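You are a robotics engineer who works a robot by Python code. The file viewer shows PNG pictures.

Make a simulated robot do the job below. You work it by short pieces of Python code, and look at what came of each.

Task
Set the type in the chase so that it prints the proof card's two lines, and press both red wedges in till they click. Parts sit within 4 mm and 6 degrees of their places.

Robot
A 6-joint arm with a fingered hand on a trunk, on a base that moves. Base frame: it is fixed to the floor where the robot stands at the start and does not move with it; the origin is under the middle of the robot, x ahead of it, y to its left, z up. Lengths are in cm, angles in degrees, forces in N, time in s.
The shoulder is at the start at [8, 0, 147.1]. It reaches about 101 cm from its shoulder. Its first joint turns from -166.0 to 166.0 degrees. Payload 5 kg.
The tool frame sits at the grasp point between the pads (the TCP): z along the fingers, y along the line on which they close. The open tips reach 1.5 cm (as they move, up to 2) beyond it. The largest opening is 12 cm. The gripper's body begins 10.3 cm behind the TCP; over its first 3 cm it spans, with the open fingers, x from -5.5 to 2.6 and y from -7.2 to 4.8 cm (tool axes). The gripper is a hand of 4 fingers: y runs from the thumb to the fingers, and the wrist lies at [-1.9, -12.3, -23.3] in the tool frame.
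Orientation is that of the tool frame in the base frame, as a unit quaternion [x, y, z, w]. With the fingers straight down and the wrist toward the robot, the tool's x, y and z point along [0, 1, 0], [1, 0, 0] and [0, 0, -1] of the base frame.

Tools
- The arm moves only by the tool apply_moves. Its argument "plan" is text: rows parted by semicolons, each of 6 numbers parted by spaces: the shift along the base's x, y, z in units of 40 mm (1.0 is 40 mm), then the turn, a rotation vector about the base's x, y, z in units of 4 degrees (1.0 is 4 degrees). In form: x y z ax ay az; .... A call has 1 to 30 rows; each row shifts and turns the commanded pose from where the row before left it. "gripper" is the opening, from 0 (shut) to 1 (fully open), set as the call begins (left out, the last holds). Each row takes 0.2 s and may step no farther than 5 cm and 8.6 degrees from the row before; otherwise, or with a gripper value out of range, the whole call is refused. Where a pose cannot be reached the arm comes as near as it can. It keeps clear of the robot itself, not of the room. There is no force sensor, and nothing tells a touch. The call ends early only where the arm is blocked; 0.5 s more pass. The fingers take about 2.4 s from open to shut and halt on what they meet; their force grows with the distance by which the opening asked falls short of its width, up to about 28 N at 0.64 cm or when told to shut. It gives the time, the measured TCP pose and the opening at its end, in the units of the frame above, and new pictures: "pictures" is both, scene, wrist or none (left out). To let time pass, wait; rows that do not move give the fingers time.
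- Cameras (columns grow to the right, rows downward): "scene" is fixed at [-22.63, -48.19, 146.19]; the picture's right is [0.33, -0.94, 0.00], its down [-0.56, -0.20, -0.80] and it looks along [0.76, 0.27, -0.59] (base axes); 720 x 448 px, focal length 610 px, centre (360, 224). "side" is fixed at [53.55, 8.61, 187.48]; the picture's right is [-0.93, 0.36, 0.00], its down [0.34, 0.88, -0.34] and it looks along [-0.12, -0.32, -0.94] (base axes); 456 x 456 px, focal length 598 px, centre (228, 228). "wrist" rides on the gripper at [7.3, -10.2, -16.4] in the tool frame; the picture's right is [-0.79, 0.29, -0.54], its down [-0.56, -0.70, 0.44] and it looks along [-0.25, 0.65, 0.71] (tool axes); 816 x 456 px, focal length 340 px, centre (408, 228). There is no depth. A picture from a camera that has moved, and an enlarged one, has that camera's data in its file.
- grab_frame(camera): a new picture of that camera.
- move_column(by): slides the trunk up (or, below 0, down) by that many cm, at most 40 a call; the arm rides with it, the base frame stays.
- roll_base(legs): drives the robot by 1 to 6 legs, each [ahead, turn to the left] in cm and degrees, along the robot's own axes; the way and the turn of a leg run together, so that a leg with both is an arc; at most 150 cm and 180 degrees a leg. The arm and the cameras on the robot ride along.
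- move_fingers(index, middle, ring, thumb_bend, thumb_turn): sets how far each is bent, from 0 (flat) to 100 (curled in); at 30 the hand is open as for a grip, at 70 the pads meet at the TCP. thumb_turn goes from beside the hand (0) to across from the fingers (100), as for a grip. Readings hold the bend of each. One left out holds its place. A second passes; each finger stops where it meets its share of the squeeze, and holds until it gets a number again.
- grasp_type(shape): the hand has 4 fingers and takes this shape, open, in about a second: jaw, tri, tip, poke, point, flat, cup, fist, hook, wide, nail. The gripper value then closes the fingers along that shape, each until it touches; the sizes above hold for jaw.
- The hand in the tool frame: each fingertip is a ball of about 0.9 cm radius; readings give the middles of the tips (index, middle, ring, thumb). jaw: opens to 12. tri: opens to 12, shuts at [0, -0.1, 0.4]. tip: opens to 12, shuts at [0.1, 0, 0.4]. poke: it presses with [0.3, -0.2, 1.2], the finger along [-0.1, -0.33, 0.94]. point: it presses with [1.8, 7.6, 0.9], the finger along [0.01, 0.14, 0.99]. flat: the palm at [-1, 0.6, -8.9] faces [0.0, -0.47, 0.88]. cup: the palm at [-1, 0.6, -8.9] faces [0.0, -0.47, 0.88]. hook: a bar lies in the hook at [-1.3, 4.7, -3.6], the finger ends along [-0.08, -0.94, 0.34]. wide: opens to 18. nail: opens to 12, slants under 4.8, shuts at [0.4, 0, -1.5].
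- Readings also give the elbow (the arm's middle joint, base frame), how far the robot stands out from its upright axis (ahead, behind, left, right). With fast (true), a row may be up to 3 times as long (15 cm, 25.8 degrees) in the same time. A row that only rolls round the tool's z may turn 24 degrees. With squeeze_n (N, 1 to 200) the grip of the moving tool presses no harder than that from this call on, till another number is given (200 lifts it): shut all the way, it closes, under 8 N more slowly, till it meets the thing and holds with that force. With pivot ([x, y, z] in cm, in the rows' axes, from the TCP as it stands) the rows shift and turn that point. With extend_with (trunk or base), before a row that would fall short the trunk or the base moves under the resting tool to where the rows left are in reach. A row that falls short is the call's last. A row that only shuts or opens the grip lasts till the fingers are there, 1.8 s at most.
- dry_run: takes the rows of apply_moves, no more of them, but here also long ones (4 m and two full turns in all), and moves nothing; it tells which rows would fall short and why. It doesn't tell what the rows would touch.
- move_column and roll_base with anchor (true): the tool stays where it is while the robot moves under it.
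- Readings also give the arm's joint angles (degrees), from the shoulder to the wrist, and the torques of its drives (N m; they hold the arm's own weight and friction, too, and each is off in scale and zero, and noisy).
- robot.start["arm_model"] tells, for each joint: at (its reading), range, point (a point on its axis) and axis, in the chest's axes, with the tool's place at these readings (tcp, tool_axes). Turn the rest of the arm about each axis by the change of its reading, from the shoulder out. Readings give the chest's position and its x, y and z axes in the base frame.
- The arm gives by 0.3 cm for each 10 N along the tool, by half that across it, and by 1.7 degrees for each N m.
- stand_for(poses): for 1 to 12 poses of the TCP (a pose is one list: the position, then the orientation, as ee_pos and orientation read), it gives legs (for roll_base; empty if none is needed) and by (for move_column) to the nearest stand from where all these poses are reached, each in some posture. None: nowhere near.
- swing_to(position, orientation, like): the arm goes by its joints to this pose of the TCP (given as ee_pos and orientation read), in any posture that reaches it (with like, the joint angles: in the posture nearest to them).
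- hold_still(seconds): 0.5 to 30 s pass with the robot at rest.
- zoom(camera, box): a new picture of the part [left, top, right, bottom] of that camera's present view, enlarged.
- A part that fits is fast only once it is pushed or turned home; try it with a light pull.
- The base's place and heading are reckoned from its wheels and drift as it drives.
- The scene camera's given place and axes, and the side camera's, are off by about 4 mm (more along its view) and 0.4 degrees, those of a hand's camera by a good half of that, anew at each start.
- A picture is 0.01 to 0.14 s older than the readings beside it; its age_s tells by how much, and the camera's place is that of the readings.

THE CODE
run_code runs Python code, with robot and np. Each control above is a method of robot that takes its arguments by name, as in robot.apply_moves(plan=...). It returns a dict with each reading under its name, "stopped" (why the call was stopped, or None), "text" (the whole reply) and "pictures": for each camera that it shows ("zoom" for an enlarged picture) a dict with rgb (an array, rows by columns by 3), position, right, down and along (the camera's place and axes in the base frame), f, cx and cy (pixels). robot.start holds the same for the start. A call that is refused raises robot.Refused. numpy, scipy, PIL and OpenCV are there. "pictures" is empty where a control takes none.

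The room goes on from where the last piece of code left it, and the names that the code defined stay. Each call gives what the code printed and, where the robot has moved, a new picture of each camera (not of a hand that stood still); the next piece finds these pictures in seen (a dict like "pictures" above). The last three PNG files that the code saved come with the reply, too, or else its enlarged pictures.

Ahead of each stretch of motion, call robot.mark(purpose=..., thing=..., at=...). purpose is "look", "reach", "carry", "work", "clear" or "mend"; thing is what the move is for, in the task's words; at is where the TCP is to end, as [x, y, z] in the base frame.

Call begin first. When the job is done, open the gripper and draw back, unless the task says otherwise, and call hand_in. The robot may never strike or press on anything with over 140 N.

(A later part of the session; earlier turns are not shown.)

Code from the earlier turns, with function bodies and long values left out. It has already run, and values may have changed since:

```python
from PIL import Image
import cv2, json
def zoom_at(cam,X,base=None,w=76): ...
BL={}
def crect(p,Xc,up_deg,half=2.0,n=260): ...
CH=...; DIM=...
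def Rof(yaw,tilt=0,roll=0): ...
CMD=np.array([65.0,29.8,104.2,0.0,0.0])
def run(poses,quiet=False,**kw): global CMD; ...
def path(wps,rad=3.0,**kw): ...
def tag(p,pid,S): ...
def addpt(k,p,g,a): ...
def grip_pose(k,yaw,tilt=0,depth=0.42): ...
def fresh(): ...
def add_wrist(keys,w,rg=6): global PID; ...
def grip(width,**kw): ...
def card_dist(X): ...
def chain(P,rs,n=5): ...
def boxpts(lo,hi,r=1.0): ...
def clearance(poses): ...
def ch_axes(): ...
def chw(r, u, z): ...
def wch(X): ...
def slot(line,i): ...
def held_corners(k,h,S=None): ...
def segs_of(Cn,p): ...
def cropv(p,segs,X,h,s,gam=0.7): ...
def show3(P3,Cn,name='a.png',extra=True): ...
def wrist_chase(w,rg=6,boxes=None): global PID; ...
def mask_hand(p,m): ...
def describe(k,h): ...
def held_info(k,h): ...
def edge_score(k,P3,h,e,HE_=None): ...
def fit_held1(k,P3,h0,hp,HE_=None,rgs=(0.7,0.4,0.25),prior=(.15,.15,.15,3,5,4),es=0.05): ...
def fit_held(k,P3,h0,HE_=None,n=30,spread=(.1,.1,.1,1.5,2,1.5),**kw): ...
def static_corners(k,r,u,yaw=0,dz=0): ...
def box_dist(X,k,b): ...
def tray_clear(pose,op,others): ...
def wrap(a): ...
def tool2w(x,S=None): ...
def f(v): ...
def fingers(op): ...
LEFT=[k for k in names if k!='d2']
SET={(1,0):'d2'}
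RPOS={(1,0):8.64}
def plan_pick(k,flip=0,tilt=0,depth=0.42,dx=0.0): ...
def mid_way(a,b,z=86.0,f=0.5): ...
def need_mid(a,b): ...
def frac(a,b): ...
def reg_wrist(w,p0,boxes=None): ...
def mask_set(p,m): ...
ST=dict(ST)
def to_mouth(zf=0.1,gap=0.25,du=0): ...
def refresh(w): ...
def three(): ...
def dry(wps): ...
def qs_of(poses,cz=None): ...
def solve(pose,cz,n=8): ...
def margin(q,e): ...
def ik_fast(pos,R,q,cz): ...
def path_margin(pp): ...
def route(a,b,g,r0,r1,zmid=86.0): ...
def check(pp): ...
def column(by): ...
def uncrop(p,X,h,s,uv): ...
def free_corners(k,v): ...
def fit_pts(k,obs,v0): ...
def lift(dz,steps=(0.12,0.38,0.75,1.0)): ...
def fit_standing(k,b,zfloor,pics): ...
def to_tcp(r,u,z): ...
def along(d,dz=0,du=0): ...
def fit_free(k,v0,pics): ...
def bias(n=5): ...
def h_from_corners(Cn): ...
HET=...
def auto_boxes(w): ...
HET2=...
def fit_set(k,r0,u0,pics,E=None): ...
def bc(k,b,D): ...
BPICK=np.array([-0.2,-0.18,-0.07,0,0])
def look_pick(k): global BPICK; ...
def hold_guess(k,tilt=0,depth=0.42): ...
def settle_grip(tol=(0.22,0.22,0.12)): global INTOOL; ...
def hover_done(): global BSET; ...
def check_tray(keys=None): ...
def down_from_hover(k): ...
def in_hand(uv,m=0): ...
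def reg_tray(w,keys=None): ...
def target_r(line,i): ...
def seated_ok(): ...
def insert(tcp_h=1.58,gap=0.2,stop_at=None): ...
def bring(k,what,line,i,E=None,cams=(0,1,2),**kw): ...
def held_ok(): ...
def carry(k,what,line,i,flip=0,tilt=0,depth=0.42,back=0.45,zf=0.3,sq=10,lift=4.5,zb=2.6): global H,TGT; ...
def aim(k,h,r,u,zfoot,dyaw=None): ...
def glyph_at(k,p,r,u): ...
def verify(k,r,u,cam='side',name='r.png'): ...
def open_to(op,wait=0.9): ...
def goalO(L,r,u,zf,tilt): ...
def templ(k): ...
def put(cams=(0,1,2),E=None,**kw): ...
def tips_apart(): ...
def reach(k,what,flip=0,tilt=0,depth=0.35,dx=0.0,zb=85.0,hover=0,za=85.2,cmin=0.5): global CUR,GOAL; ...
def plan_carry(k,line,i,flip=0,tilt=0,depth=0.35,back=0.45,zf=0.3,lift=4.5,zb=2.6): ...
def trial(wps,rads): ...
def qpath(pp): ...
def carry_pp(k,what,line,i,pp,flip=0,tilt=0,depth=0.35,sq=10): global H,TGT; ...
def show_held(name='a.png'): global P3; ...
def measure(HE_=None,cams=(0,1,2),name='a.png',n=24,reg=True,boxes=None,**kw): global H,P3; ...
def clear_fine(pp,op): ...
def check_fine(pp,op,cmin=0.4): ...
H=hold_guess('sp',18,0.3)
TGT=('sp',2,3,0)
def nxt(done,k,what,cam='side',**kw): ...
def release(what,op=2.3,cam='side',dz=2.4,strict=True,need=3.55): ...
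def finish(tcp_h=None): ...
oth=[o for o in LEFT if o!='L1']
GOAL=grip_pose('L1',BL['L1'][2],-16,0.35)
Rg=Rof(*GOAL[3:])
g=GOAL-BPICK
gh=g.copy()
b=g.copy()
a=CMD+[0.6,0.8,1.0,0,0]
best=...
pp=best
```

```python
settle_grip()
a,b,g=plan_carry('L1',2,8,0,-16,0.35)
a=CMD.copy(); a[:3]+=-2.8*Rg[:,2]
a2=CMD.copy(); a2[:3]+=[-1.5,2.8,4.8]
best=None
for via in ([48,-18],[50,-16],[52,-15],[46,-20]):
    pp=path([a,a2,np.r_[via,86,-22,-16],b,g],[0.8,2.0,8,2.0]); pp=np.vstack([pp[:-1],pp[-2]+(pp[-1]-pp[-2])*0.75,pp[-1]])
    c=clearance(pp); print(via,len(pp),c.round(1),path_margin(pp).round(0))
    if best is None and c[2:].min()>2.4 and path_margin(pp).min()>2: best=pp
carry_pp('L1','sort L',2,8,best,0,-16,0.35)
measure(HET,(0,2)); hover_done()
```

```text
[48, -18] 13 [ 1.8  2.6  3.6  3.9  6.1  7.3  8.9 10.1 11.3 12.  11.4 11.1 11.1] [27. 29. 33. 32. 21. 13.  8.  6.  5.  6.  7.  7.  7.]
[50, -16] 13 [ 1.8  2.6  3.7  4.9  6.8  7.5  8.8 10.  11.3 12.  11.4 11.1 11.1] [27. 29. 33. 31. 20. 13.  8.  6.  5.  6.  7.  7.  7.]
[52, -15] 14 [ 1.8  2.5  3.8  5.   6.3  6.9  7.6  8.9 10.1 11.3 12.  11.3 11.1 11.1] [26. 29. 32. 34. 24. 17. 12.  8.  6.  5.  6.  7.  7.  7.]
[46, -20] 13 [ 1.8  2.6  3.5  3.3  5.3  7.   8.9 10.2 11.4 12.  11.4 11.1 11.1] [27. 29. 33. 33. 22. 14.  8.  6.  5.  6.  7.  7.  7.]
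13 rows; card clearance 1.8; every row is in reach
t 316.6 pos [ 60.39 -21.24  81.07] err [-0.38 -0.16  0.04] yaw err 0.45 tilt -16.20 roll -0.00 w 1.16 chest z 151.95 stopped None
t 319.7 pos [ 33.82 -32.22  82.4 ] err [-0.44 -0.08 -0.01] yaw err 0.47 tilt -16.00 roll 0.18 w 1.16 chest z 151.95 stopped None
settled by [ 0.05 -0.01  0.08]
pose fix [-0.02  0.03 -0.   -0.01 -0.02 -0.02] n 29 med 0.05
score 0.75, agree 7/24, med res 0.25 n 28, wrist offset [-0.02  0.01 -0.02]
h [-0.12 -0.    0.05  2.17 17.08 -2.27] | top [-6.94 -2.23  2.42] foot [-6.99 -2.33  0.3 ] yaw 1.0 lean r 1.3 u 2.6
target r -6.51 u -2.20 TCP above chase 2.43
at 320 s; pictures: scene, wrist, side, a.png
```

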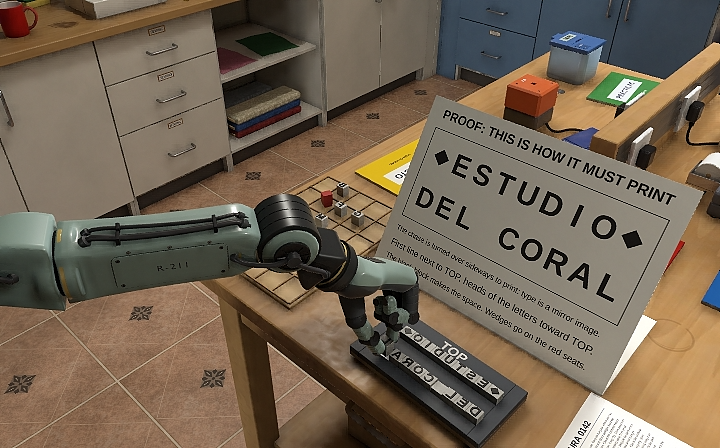

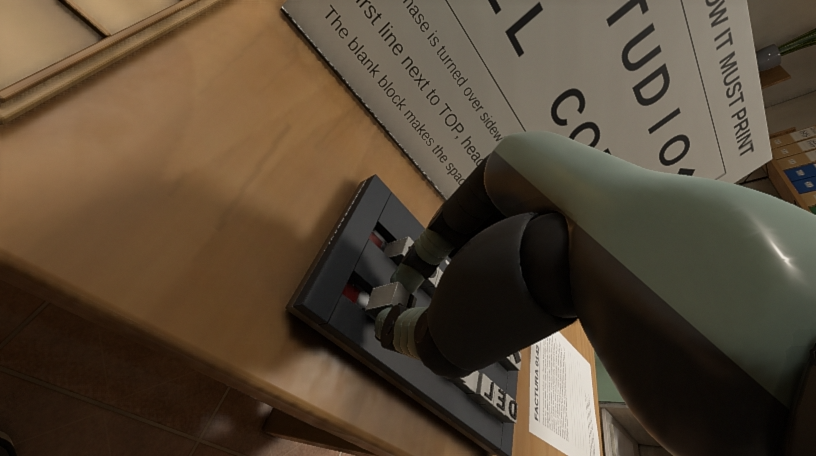

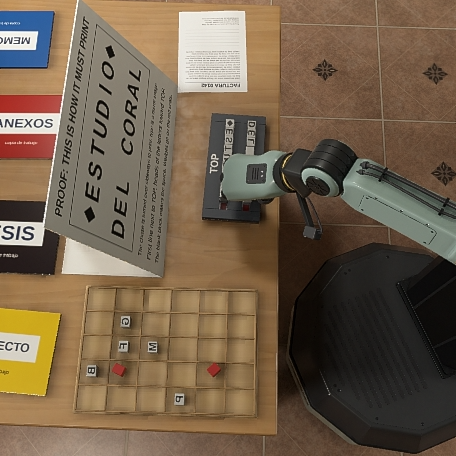

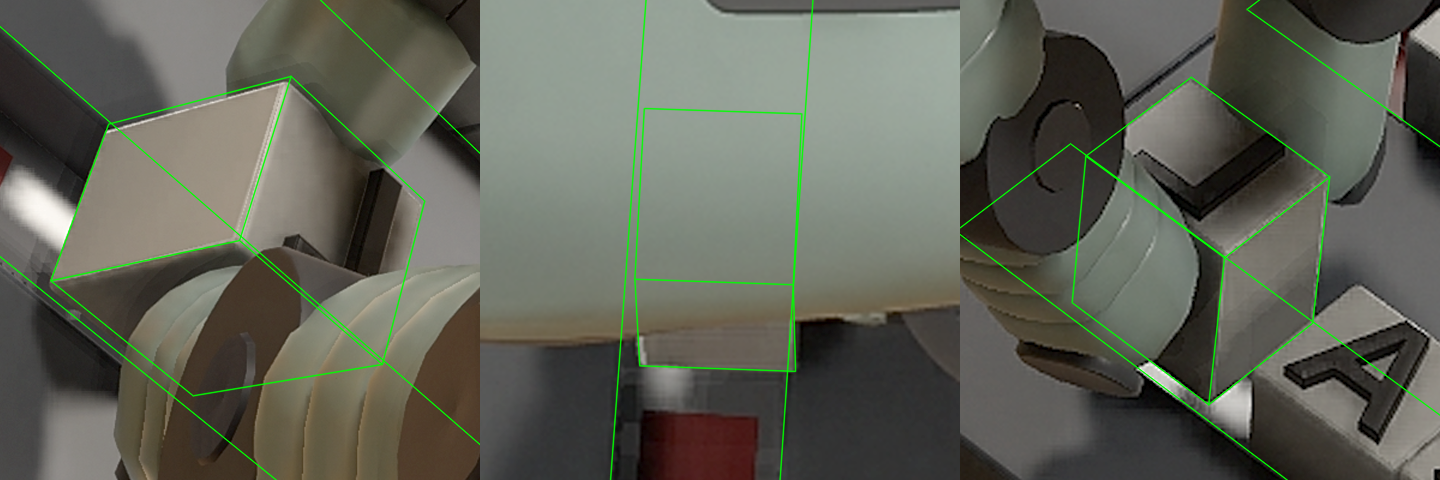

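```python
put((0,2),HET2); seated_ok()
```

```text
t 321.4 pos [ 33.75 -32.72  81.71] err [-0.38 -0.08  0.02] yaw err 0.42 tilt -15.77 roll 0.23 w 1.19 chest z 151.95 stopped None
settled by [0.08 0.02 0.2 ]
pose fix [-0.09  0.05 -0.04  0.   -0.02 -0.04] n 29 med 0.09
score 0.84, agree 8/15, med res 0.08 n 17, wrist offset [-0.01  0.   -0.01]
h [-0.1   0.02  0.1   3.85 16.87 -1.29] | top [-6.49 -2.11  1.75] foot [-6.53 -2.26 -0.36] yaw -0.8 lean r 1.0 u 4.1
target r -6.51 u -2.20 TCP above chase 1.83
at 321 s; pictures: scene, wrist, side, p.png
```

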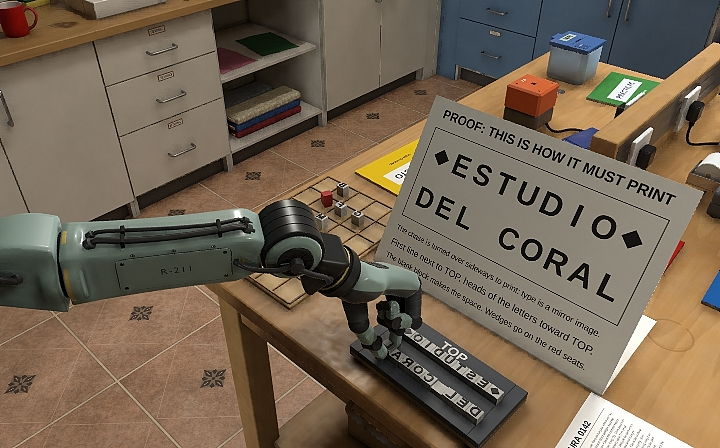

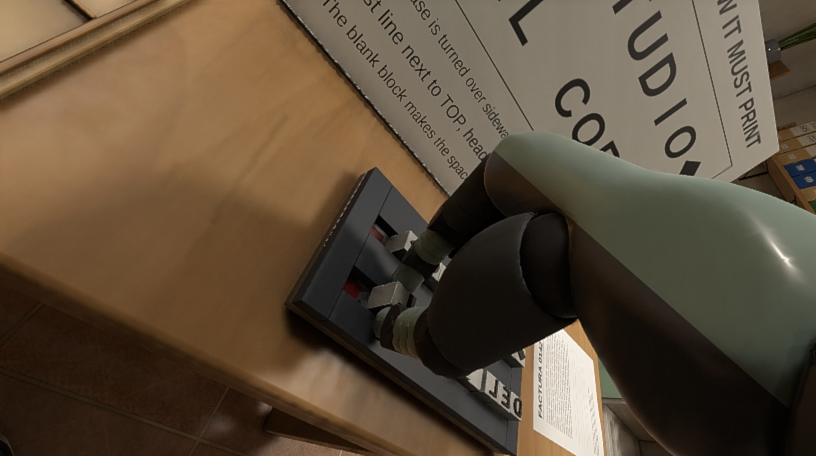

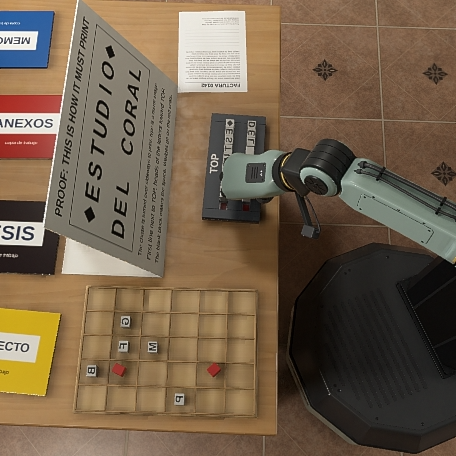

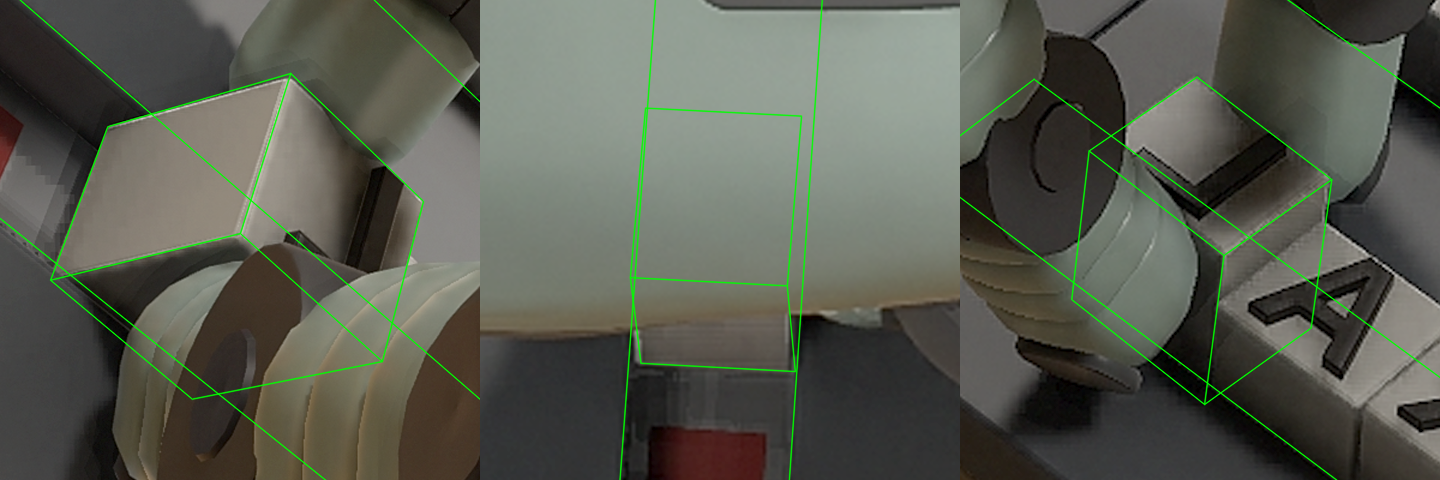

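```python
k,line,i,flip=TGT
robot.mark(purpose='clear',thing='sort L',at=list(CMD[:3]+[0,0,2.4]))
open_to(2.3,0.5)
w,*P3=three(); reg_wrist(w,P3[0],auto_boxes(w))
Cs=static_corners('L1',-6.52,-2.2)
Image.fromarray(np.hstack([cropv(p,segs_of(Cs,p),Cs.mean(0),hh,s) for p,hh,s in zip(P3,(200,75,100),(1.2,3.2,2.4))])).save('r.png')
print(glyph_at('L1',P3[2],-6.52,-2.2))
```

```text
t 322.9 pos [ 33.75 -32.72  81.68] err [-0.38 -0.08 -0.01] yaw err 0.41 tilt -15.87 roll 0.29 w 2.25 chest z 151.95 stopped None
t 323.4 pos [ 33.75 -32.72  81.68] err [-0.38 -0.08 -0.01] yaw err 0.41 tilt -15.87 roll 0.29 w 2.25 chest z 151.95 stopped None
tips apart 4.29
settled by [0.08 0.01 0.19]
pose fix [-0.1   0.05 -0.04 -0.01 -0.02 -0.02] n 28 med 0.08
(np.float32(0.76885086), np.float64(-6.52), np.float64(-2.2600000000000002))
at 323 s; pictures: scene, wrist, side, r.png
```

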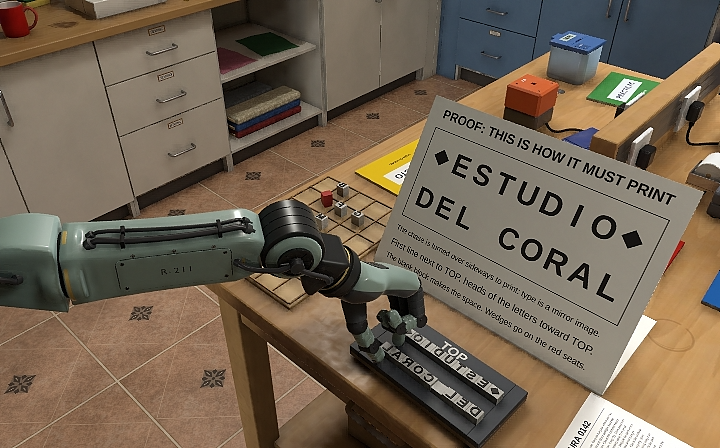

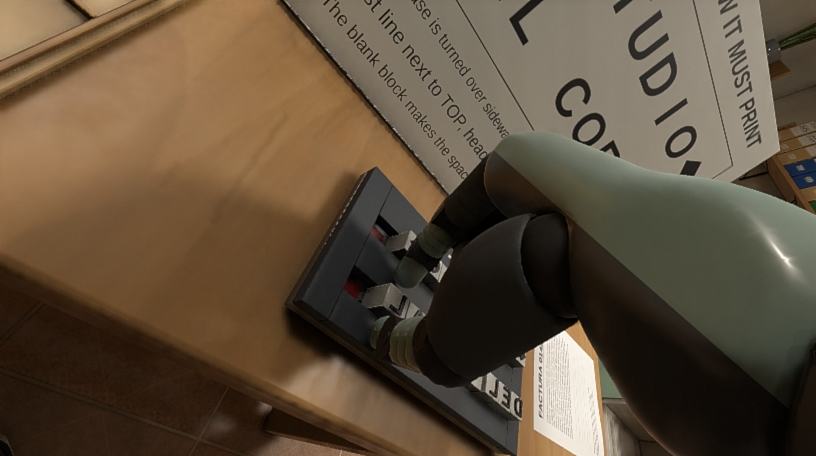

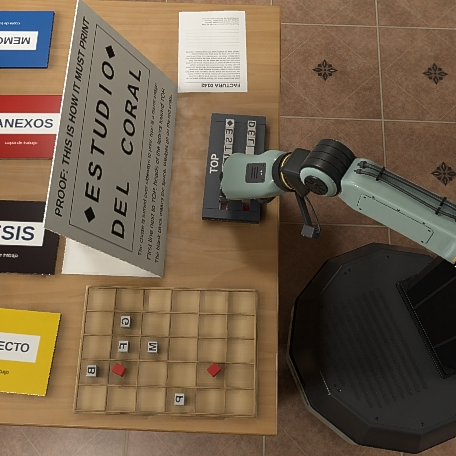

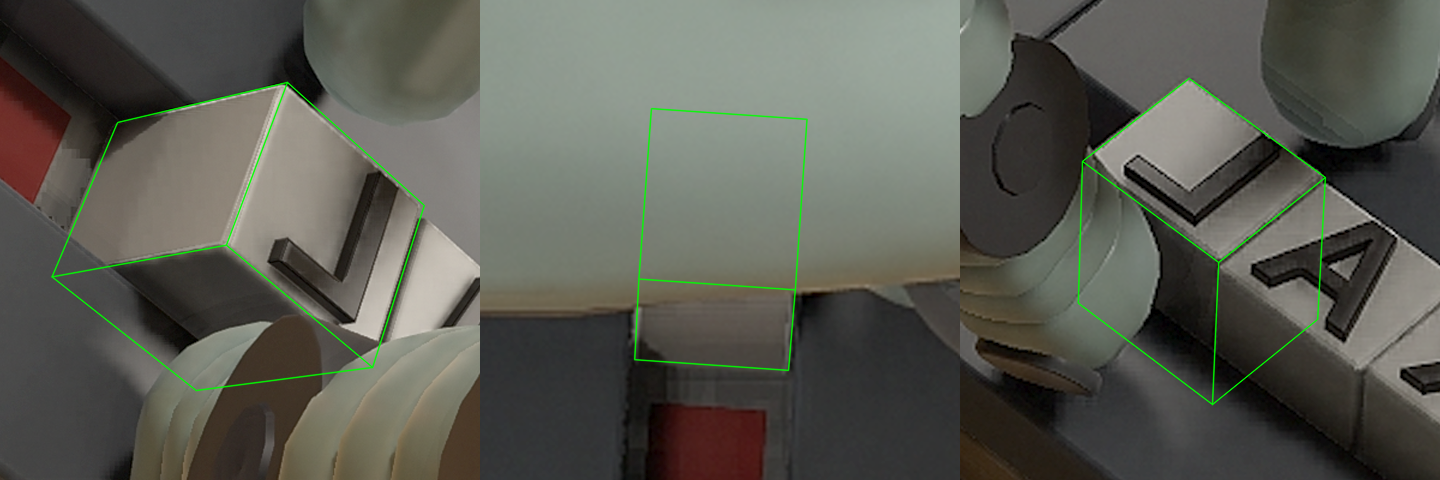

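```python
lift(2.4); SET[(2,8)]='L1'; RPOS[(2,8)]=-6.52
reach('w1','red wedge',depth=0.45,zb=85.6)
w=look_pick('w1')
pa=zoom_at('side',chw(0,0,1),w=130); pb=zoom_at('scene',chw(0,0,1),w=130)
Image.fromarray(np.hstack([cv2.resize(pa['rgb'],(672,672)),cv2.resize(pb['rgb'],(1080,672))])).save('c.png')
Image.fromarray(np.hstack([zoom_at('scene',BL['w1'][[0,1,3]]-[0,0,1.3])['rgb'],zoom_at('scene',BL['w2'][[0,1,3]]-[0,0,1.3])['rgb']])).save('d.png')
```

```text
t 324.6 pos [ 33.59 -32.73  84.18] err [-0.54 -0.09  0.09] yaw err 0.41 tilt -15.87 roll 0.29 w 2.25 chest z 151.95 stopped None
tray differs at []
w1 open 2.3 dy 0.00 clear 0.38 [(5.66, 'P'), (7.03, 'M')]
via [[50.0, -9.0, 86.0, -69.0, 0.0]] joint margin 4
13 rows; card clearance 10.1; every row is in reach
t 327.4 pos [51.34 -3.94 81.66] err [-0.33 -0.08  0.09] yaw err 0.26 tilt -0.02 roll -0.11 w 2.25 chest z 151.95 stopped None
pose fix [ 0.01 -0.01 -0.08  0.09 -0.01 -0.03] ['P', 'w2', 'M', 'B', 'F'] 
sort top in tool [ 0.03 -0.02  0.04] wanted [ 0.08 -0.   -0.03] model shift [-0.   -0.02 -0.2 ] tips [[0.13, 2.13, 0.46], [0.0, -2.16, 0.39]]
strong edges 8
at 327 s; pictures: scene, wrist, side, a.png, c.png, d.png
```

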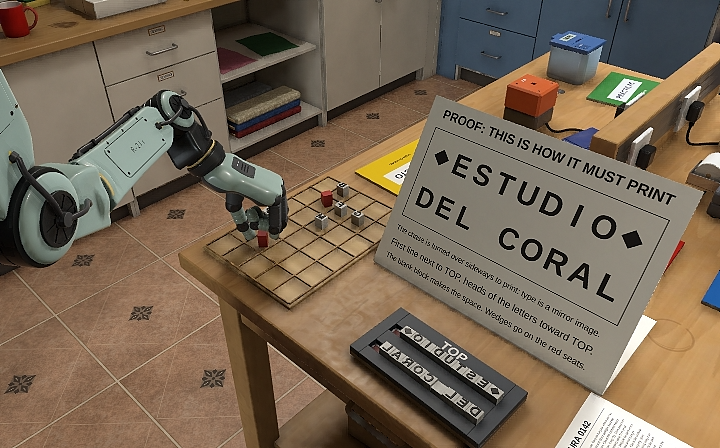

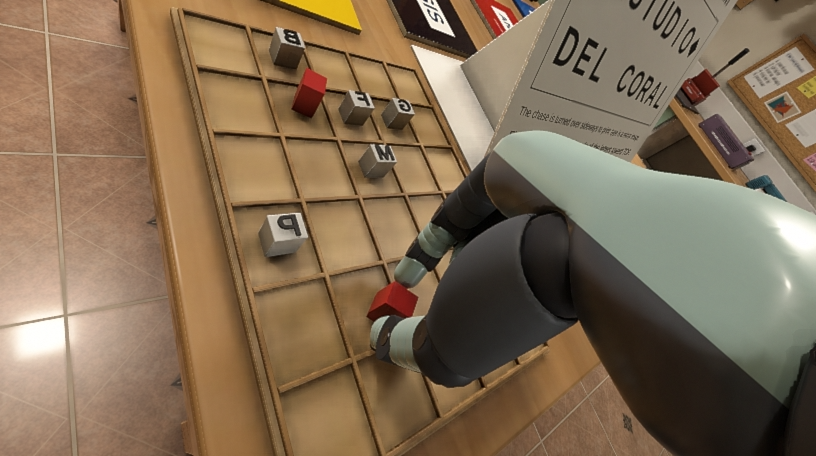

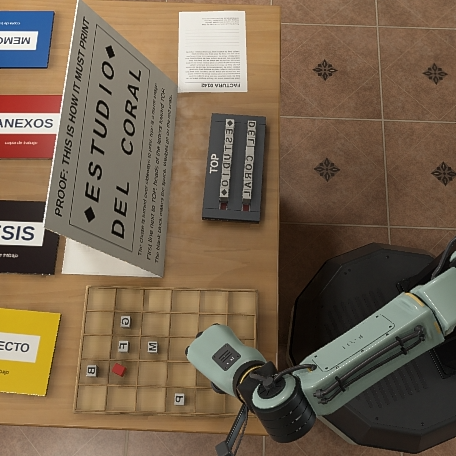

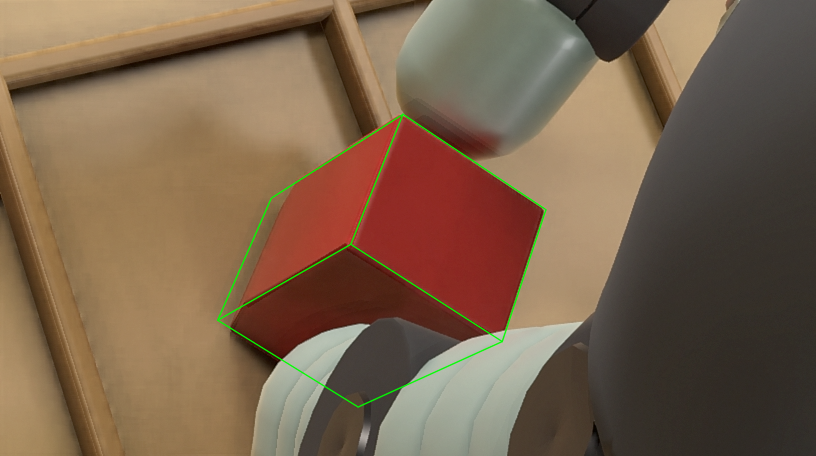

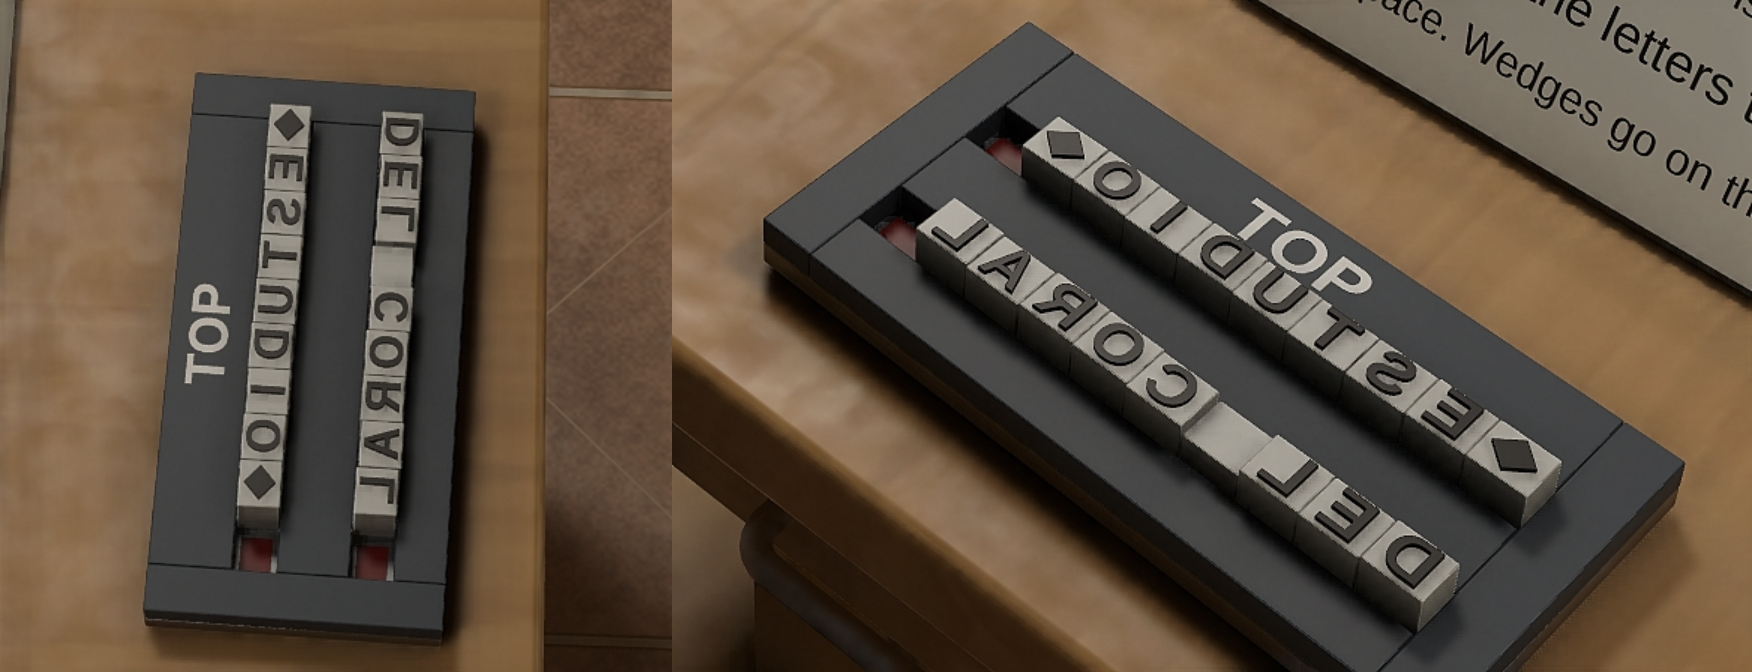

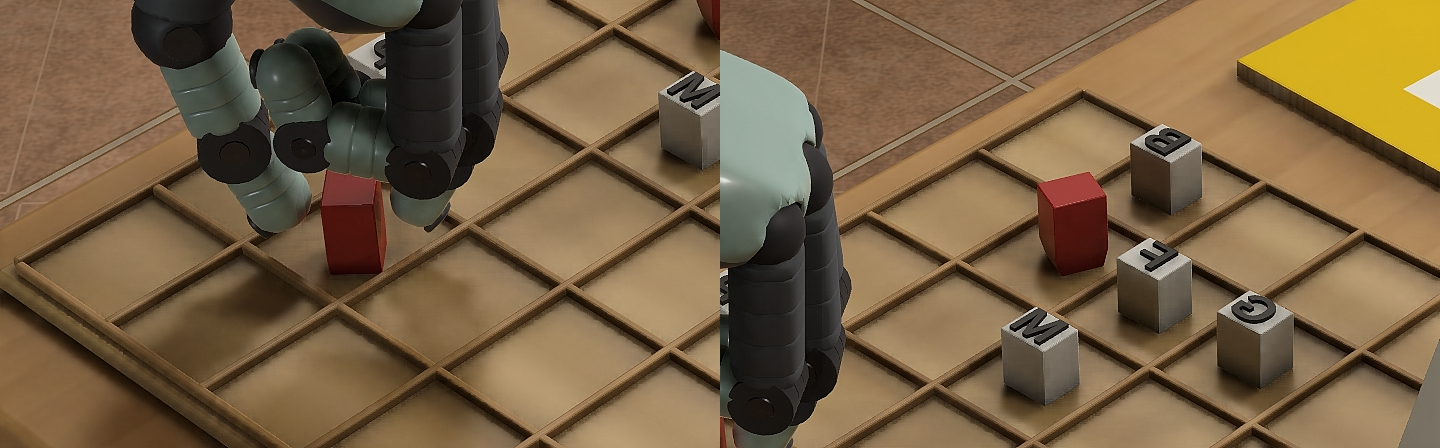

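```python
A=crect(pa,chw(0,0,1.25),CH[2],11,880)
Image.fromarray(A[240:640,::-1].copy()).save('c.png')
ims=[]
for u in (2.2,-2.2):
    X=chw(-8.6,u,-0.93); p=zoom_at('side',X); im=crect(p,X,CH[2],2,400); f=im.astype(float)
    m=(f[...,0]>1.5*f[...,1])&(f[...,0]>40); ys,xs=np.nonzero(m)
    print(u,'r',np.round(-8.6+(np.percentile(xs,[0.5,99.5])-200)/100,2),'u',np.round(u-(np.percentile(ys,[0.5,99.5])-200)/100,2)); ims.append(im)
    ims.append(crect(zoom_at('scene',X),X,CH[2],2,400))
Image.fromarray(np.hstack(ims)).save('d.png')
for (line,i),k in sorted(SET.items()):
    u=slot(line,i)[1]; r=RPOS[(line,i)]
    if k!='sp':
        s_=glyph_at(k,zoom_at('side',chw(r,u,1)),r,u); print(line,i,k,np.round(s_,2),round(slot(line,i)[0],2))
```

```text
2.2 r [-9.21 -7.97] u [2.76 1.63]
-2.2 r [-9.25 -7.97] u [-1.66 -2.77]
1 0 d2 [0.94 8.68 2.24] 8.68
1 1 E1 [0.86 6.8  2.2 ] 6.77
1 2 S [0.89 4.86 2.16] 4.87
1 3 T [0.9  2.92 2.16] 2.96
1 4 U [1.   0.54 2.68] 1.06
1 5 D2 [ 0.84 -0.83  2.22] -0.85
1 6 I [ 0.89 -2.79  2.2 ] -2.75
1 7 O1 [ 0.92 -4.63  2.22] -4.66
1 8 d1 [ 0.95 -6.57  2.2 ] -6.56
2 0 D1 [ 0.87  8.66 -2.16] 8.68
2 1 E2 [ 0.85  6.79 -2.26] 6.77
2 2 L2 [ 0.89  4.83 -2.26] 4.87
2 4 C [ 0.91  1.08 -2.24] 1.06
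2 5 O2 [ 0.9  -0.83 -2.18] -0.85
2 6 R [ 0.85 -2.75 -2.16] -2.75
2 7 A [ 0.89 -4.65 -2.22] -4.66
2 8 L1 [ 0.95 -6.56 -2.2 ] -6.56
at 327 s; pictures: c.png, d.png
```

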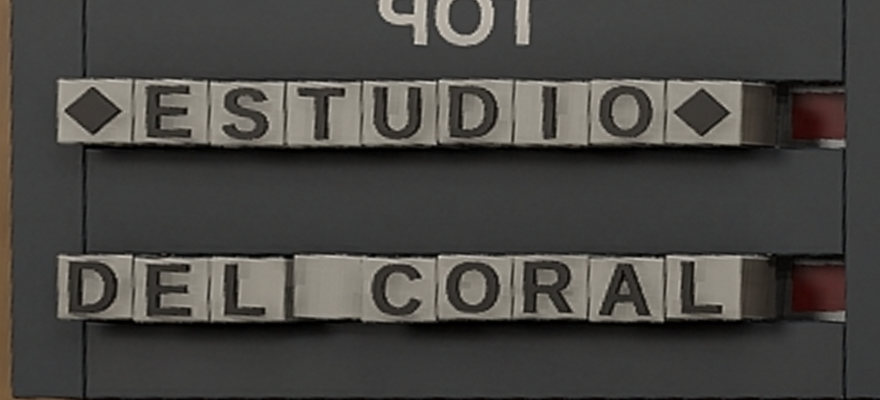

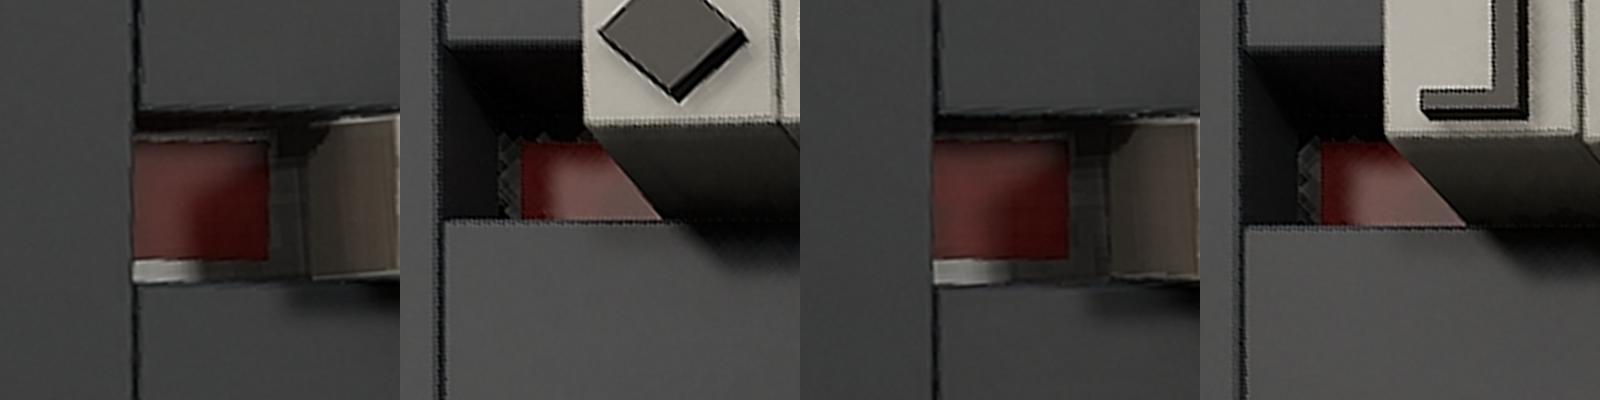

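```python
_tr0=target_r
def target_r(line,i): return -8.62 if i==9 else _tr0(line,i)
HEW={'wrist':[(1,2,0.1,0.9,2),(1,5,0.08,0.55,3),(2,6,0.1,0.55,3),(0,3,0.05,0.45,2),(0,1,0.05,0.25,1),(2,3,0.03,0.2,1)],
     'side':[(0,3,0.1,0.9,2),(1,2,0.1,0.9,2),(1,5,0.3,0.8,3),(2,6,0.3,0.8,3),(0,1,0.04,0.22,1),(3,2,0.04,0.2,1)],
     'scene':[(0,3,0.1,0.9,2),(0,4,0.08,0.55,3),(3,7,0.08,0.55,3),(0,1,0.03,0.2,1),(3,2,0.03,0.2,1)]}
settle_grip(); carry('w1','red wedge',1,9,depth=0.45,back=0.25,lift=4.5,sq=14)
measure(HEW); hover_done()
```

```text
via [[50.0, -9.0, 86.0, -69.0, 0.0]] joint margin 10
13 rows; card clearance 7.6; every row is in reach
t 328.7 pos [51.32 -3.97 81.66] err [-0.35 -0.11  0.09] yaw err 0.26 tilt 0.00 roll 0.00 w 0.97 chest z 151.95 stopped None
t 331.8 pos [ 38.44 -32.52  83.17] err [-0.55 -0.1   0.13] yaw err -0.07 tilt -0.10 roll 0.06 w 0.97 chest z 151.95 stopped None
settled by [ 0.03 -0.07  0.02]
pose fix [0.03 0.04 0.02 0.   0.01 0.02] n 23 med 0.07
score 0.84, agree 12/24, med res 0.22 n 34, wrist offset [-0.03  0.   -0.01]
h [ 0.09 -0.01  0.01  1.92 -0.66 -3.08] | top [-8.86  2.11  3.16] foot [-8.82  2.02  0.4 ] yaw 1.7 lean r -0.8 u 1.9
target r -8.62 u 2.20 TCP above chase 3.17
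at 332 s; pictures: scene, wrist, side, a.png
```

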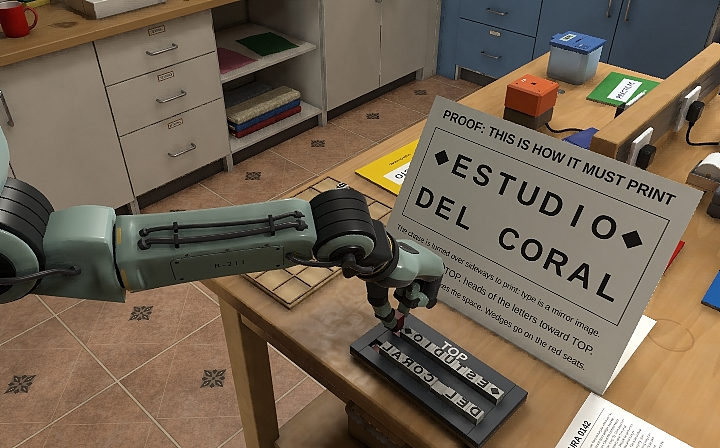

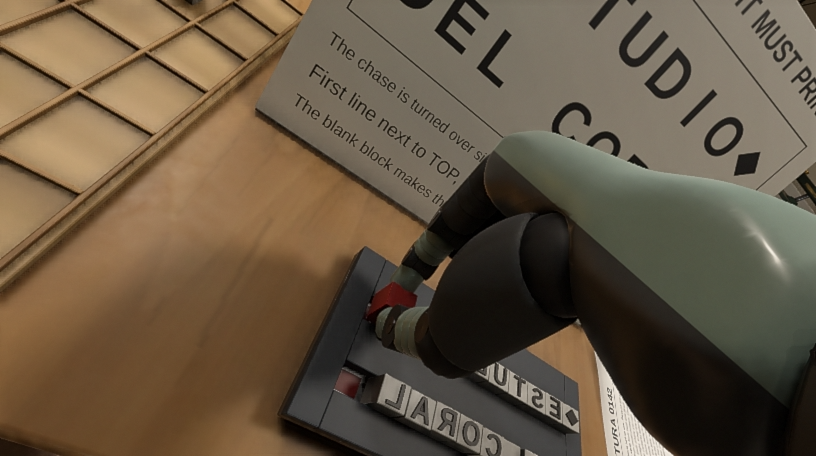

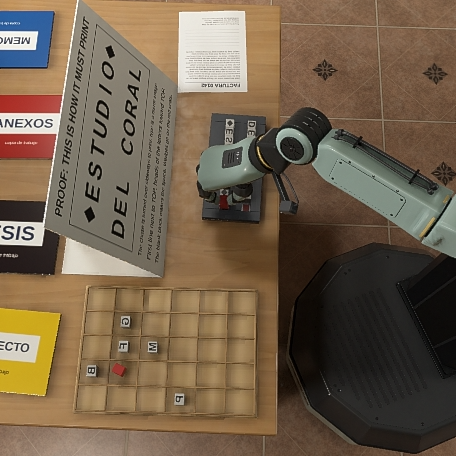

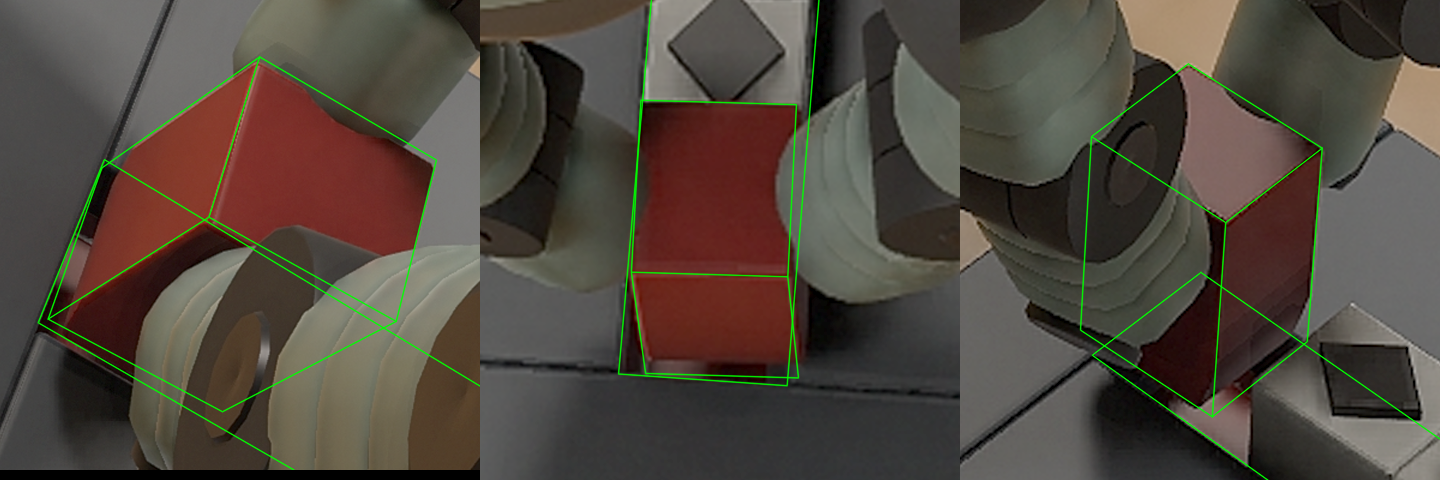

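```python
WT_=[0.21,0.95]
_hc0=held_corners
def wedge_pts(Cn):
    ex=(Cn[0]-Cn[1]); ex/=np.linalg.norm(ex); ez=(Cn[0]-Cn[4]); ez/=np.linalg.norm(ez)
    s=np.array([-1,1,1,-1])[:,None]
    return np.vstack([Cn,Cn[4:8]+s*ex*WT_[0],Cn[4:8]+ez*WT_[1]])
def held_corners(k,h,S=None):
    Cn=_hc0(k,h,S); return wedge_pts(Cn) if k[0]=='w' else Cn
def held_info(k,h):
    c=wch(held_corners(k,h)); t=c[:4].mean(0); b=c[4:8].mean(0); ax=(c[0]-c[1]+c[3]-c[2])
    return t,b,np.degrees(np.arctan(ax[1]/ax[0]))
def describe(k,h):
    t,b,yaw=held_info(k,h); d=t-b
    print('h',h.round(2),'| top',t.round(2),'foot',b.round(2),'yaw %.1f lean r %.1f u %.1f'%(yaw,np.degrees(np.arctan2(d[0],d[2])),np.degrees(np.arctan2(d[1],d[2]))))
_so0=segs_of
def segs_of(Cn,p):
    if len(Cn)==8: return _so0(Cn,p)
    E=[(i,(i+1)%4) for i in range(4)]+[(i,12+i) for i in range(4)]+[(12+i,8+i) for i in range(4)]+[(8+i,8+(i+1)%4) for i in range(4)]
    return [(Cn[i],Cn[j]) for i,j in E]
Cw=wedge_pts(bc('w2',BL['w2'],DIM)); pw=[zoom_at('scene',Cw.mean(0)),zoom_at('side',Cw.mean(0))]
Image.fromarray(np.hstack([np.vstack([cropv(p,sg,Cw.mean(0),75,3.2) for sg in ([],segs_of(Cw,p))]) for p in pw])).save('d.png')
```

```text
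at 332 s; pictures: d.png
```

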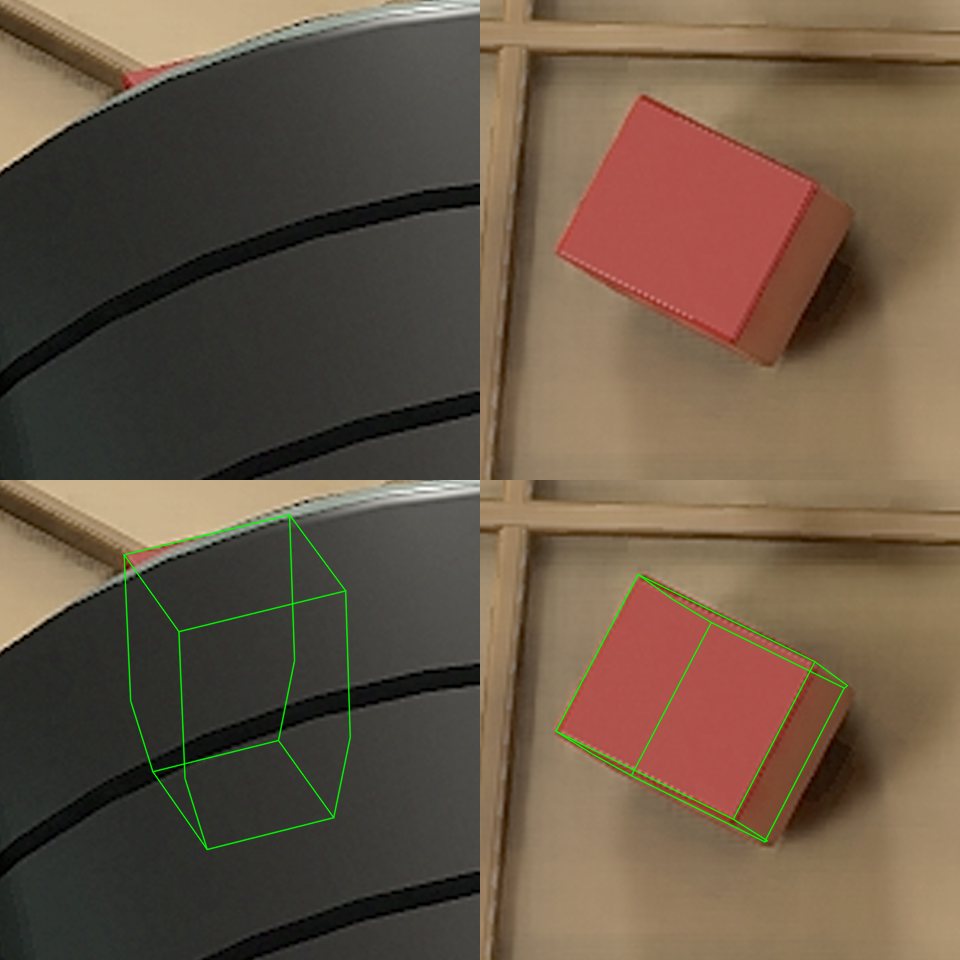

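```python
DIM[6]=1.85; DIM[7]=1.565
HEW={'wrist':[(1,2,0.1,0.9,2),(1,13,0.1,0.9,3),(2,14,0.15,0.9,2),(0,3,0.05,0.45,2),(0,1,0.05,0.2,1),(9,10,0.3,0.9,2),(10,11,0.03,0.25,2),(14,10,0.2,0.9,1)],
     'side':[(0,3,0.1,0.9,2),(1,2,0.1,0.9,2),(1,13,0.4,0.95,2),(2,14,0.4,0.95,2),(13,9,0.1,0.8,2),(14,10,0.1,0.8,2),(9,10,0.1,0.9,2),(0,1,0.04,0.22,1),(3,2,0.04,0.2,1)],
     'scene':[(0,3,0.1,0.9,2),(0,12,0.1,0.9,3),(3,15,0.1,0.9,2),(8,11,0.1,0.9,3),(11,10,0.05,0.5,2),(12,8,0.2,0.8,1),(0,1,0.03,0.2,1)]}
measure(HEW,n=36,spread=(.1,.1,.1,2.5,2,1.5))
Cn=held_corners('w1',H); Image.fromarray(np.hstack([np.vstack([cropv(p,sg,Cn.mean(0),hh,s) for sg in ([],segs_of(Cn,p))]) for p,hh,s in zip(P3,(200,75,100),(1.2,3.2,2.4))])).save('a.png')
```

```text
pose fix [0.03 0.04 0.02 0.   0.01 0.02] n 23 med 0.07
score 0.81, agree 19/36, med res 0.30 n 40, wrist offset [-0.03 -0.   -0.01]
h [ 0.1  -0.02  0.04  1.91 -0.5  -3.17] | top [-8.86  2.1   3.12] foot [-8.83  2.01  0.36] yaw 1.8 lean r -0.6 u 1.9
target r -8.62 u 2.20 TCP above chase 3.17
at 332 s; pictures: a.png
```

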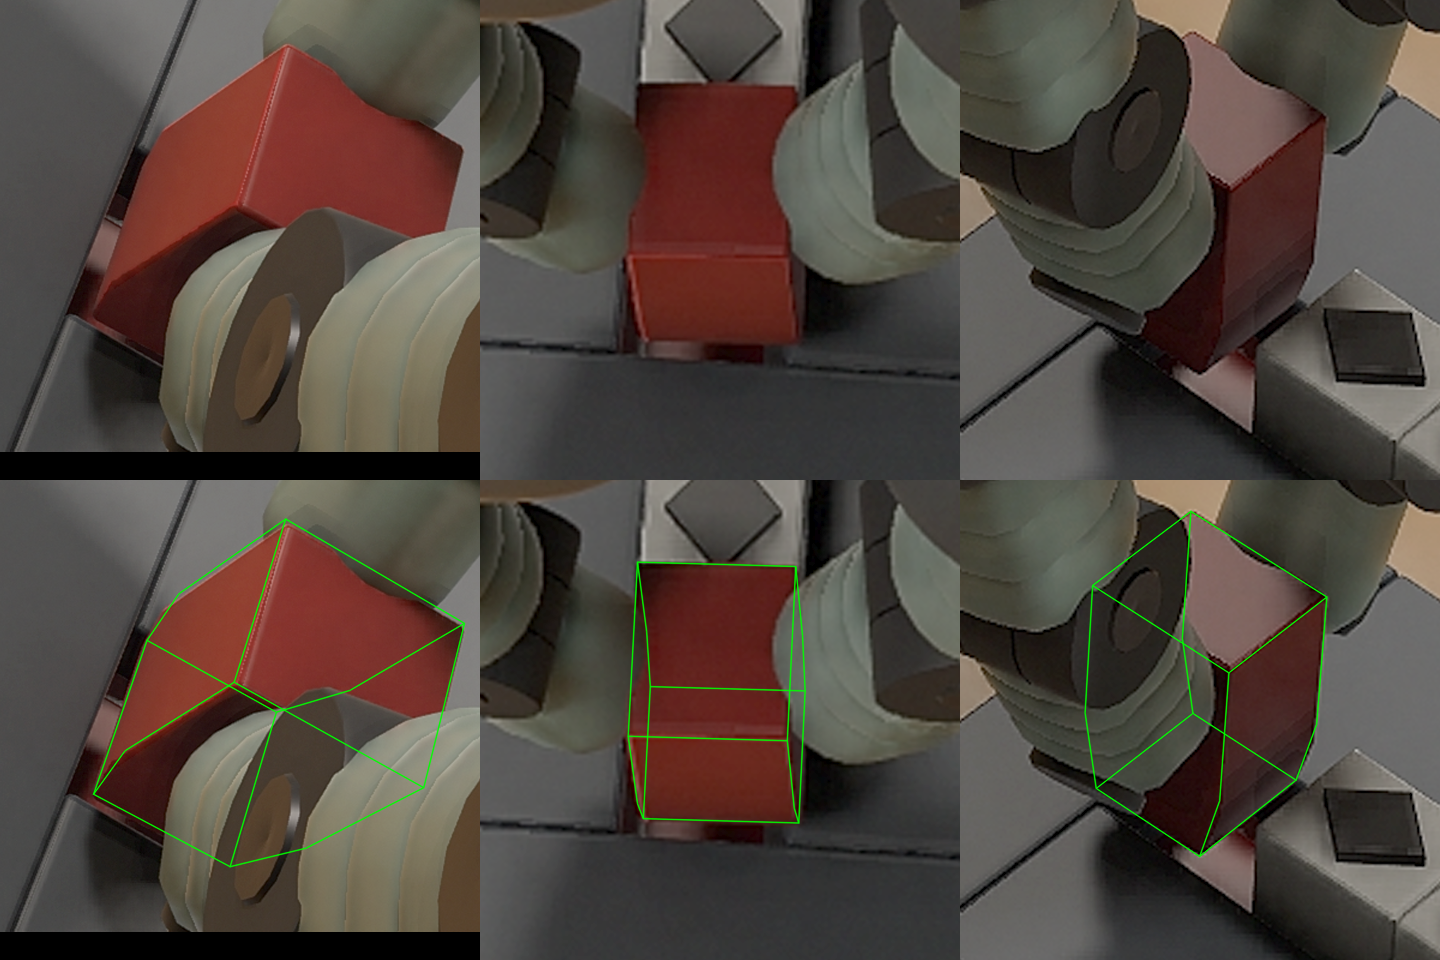

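```python
WT_[:]=[0.2,0.68]
HEW2={'wrist':[(1,2,0.1,0.9,2),(1,13,0.1,0.7,3),(2,14,0.15,0.7,2),(0,3,0.05,0.45,2),(0,1,0.05,0.2,1),(2,3,0.03,0.12,1)],
     'side':[(0,3,0.1,0.9,2),(1,2,0.1,0.9,2),(1,13,0.3,0.8,2),(2,14,0.3,0.8,2),(0,1,0.04,0.22,1),(3,2,0.04,0.2,1)],
     'scene':[(0,3,0.1,0.9,2),(0,12,0.03,0.28,2),(3,15,0.05,0.4,2),(0,1,0.03,0.2,1),(0,1,0.85,0.97,1)]}
def wedge_in(zend=-0.9):
    k,line,i,flip=TGT; t,b,yaw=held_info(k,H); rr=target_r(line,i); uu=slot(line,i)[1]; dy=0 if abs(yaw)<0.9 else -yaw*0.55
    run([aim(k,H,rr,uu,z,dy) for z in (min(b[2],0.25),0.12,-0.1,-0.45,zend*0.85,zend)])
TQ0=ST['tq'].copy()
wedge_in(); measure(HEW2,name='p.png',spread=(.08,.06,.1,1,1,1),n=18); print(TQ0,ST['tq'],ST['tips'][[0,3]].tolist())
```

```text
t 333.4 pos [ 38.66 -32.79  81.95] err [-0.38 -0.1   0.18] yaw err 0.34 tilt -0.35 roll 0.08 w 0.98 chest z 151.96 stopped None
settled by [ 0.   -0.04  0.1 ]
pose fix [-0.06  0.04 -0.02 -0.    0.01 -0.02] n 20 med 0.14
score 0.84, agree 10/18, med res 0.13 n 28, wrist offset [-0.01 -0.01  0.  ]
h [ 0.09 -0.02  0.06  2.42 -0.64 -2.87] | top [-8.68  2.31  1.93] foot [-8.64  2.19 -0.83] yaw 1.0 lean r -0.8 u 2.5
target r -8.62 u 2.20 TCP above chase 1.99
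[-0.22 13.34  1.65 11.13  1.06  1.3   0.4 ] [ 0.39 12.6   0.6  10.14  0.99  1.04  0.27] [[0.19, 1.36, 0.48], [0.06, -1.5, 0.23]]
at 333 s; pictures: scene, wrist, side, p.png
```

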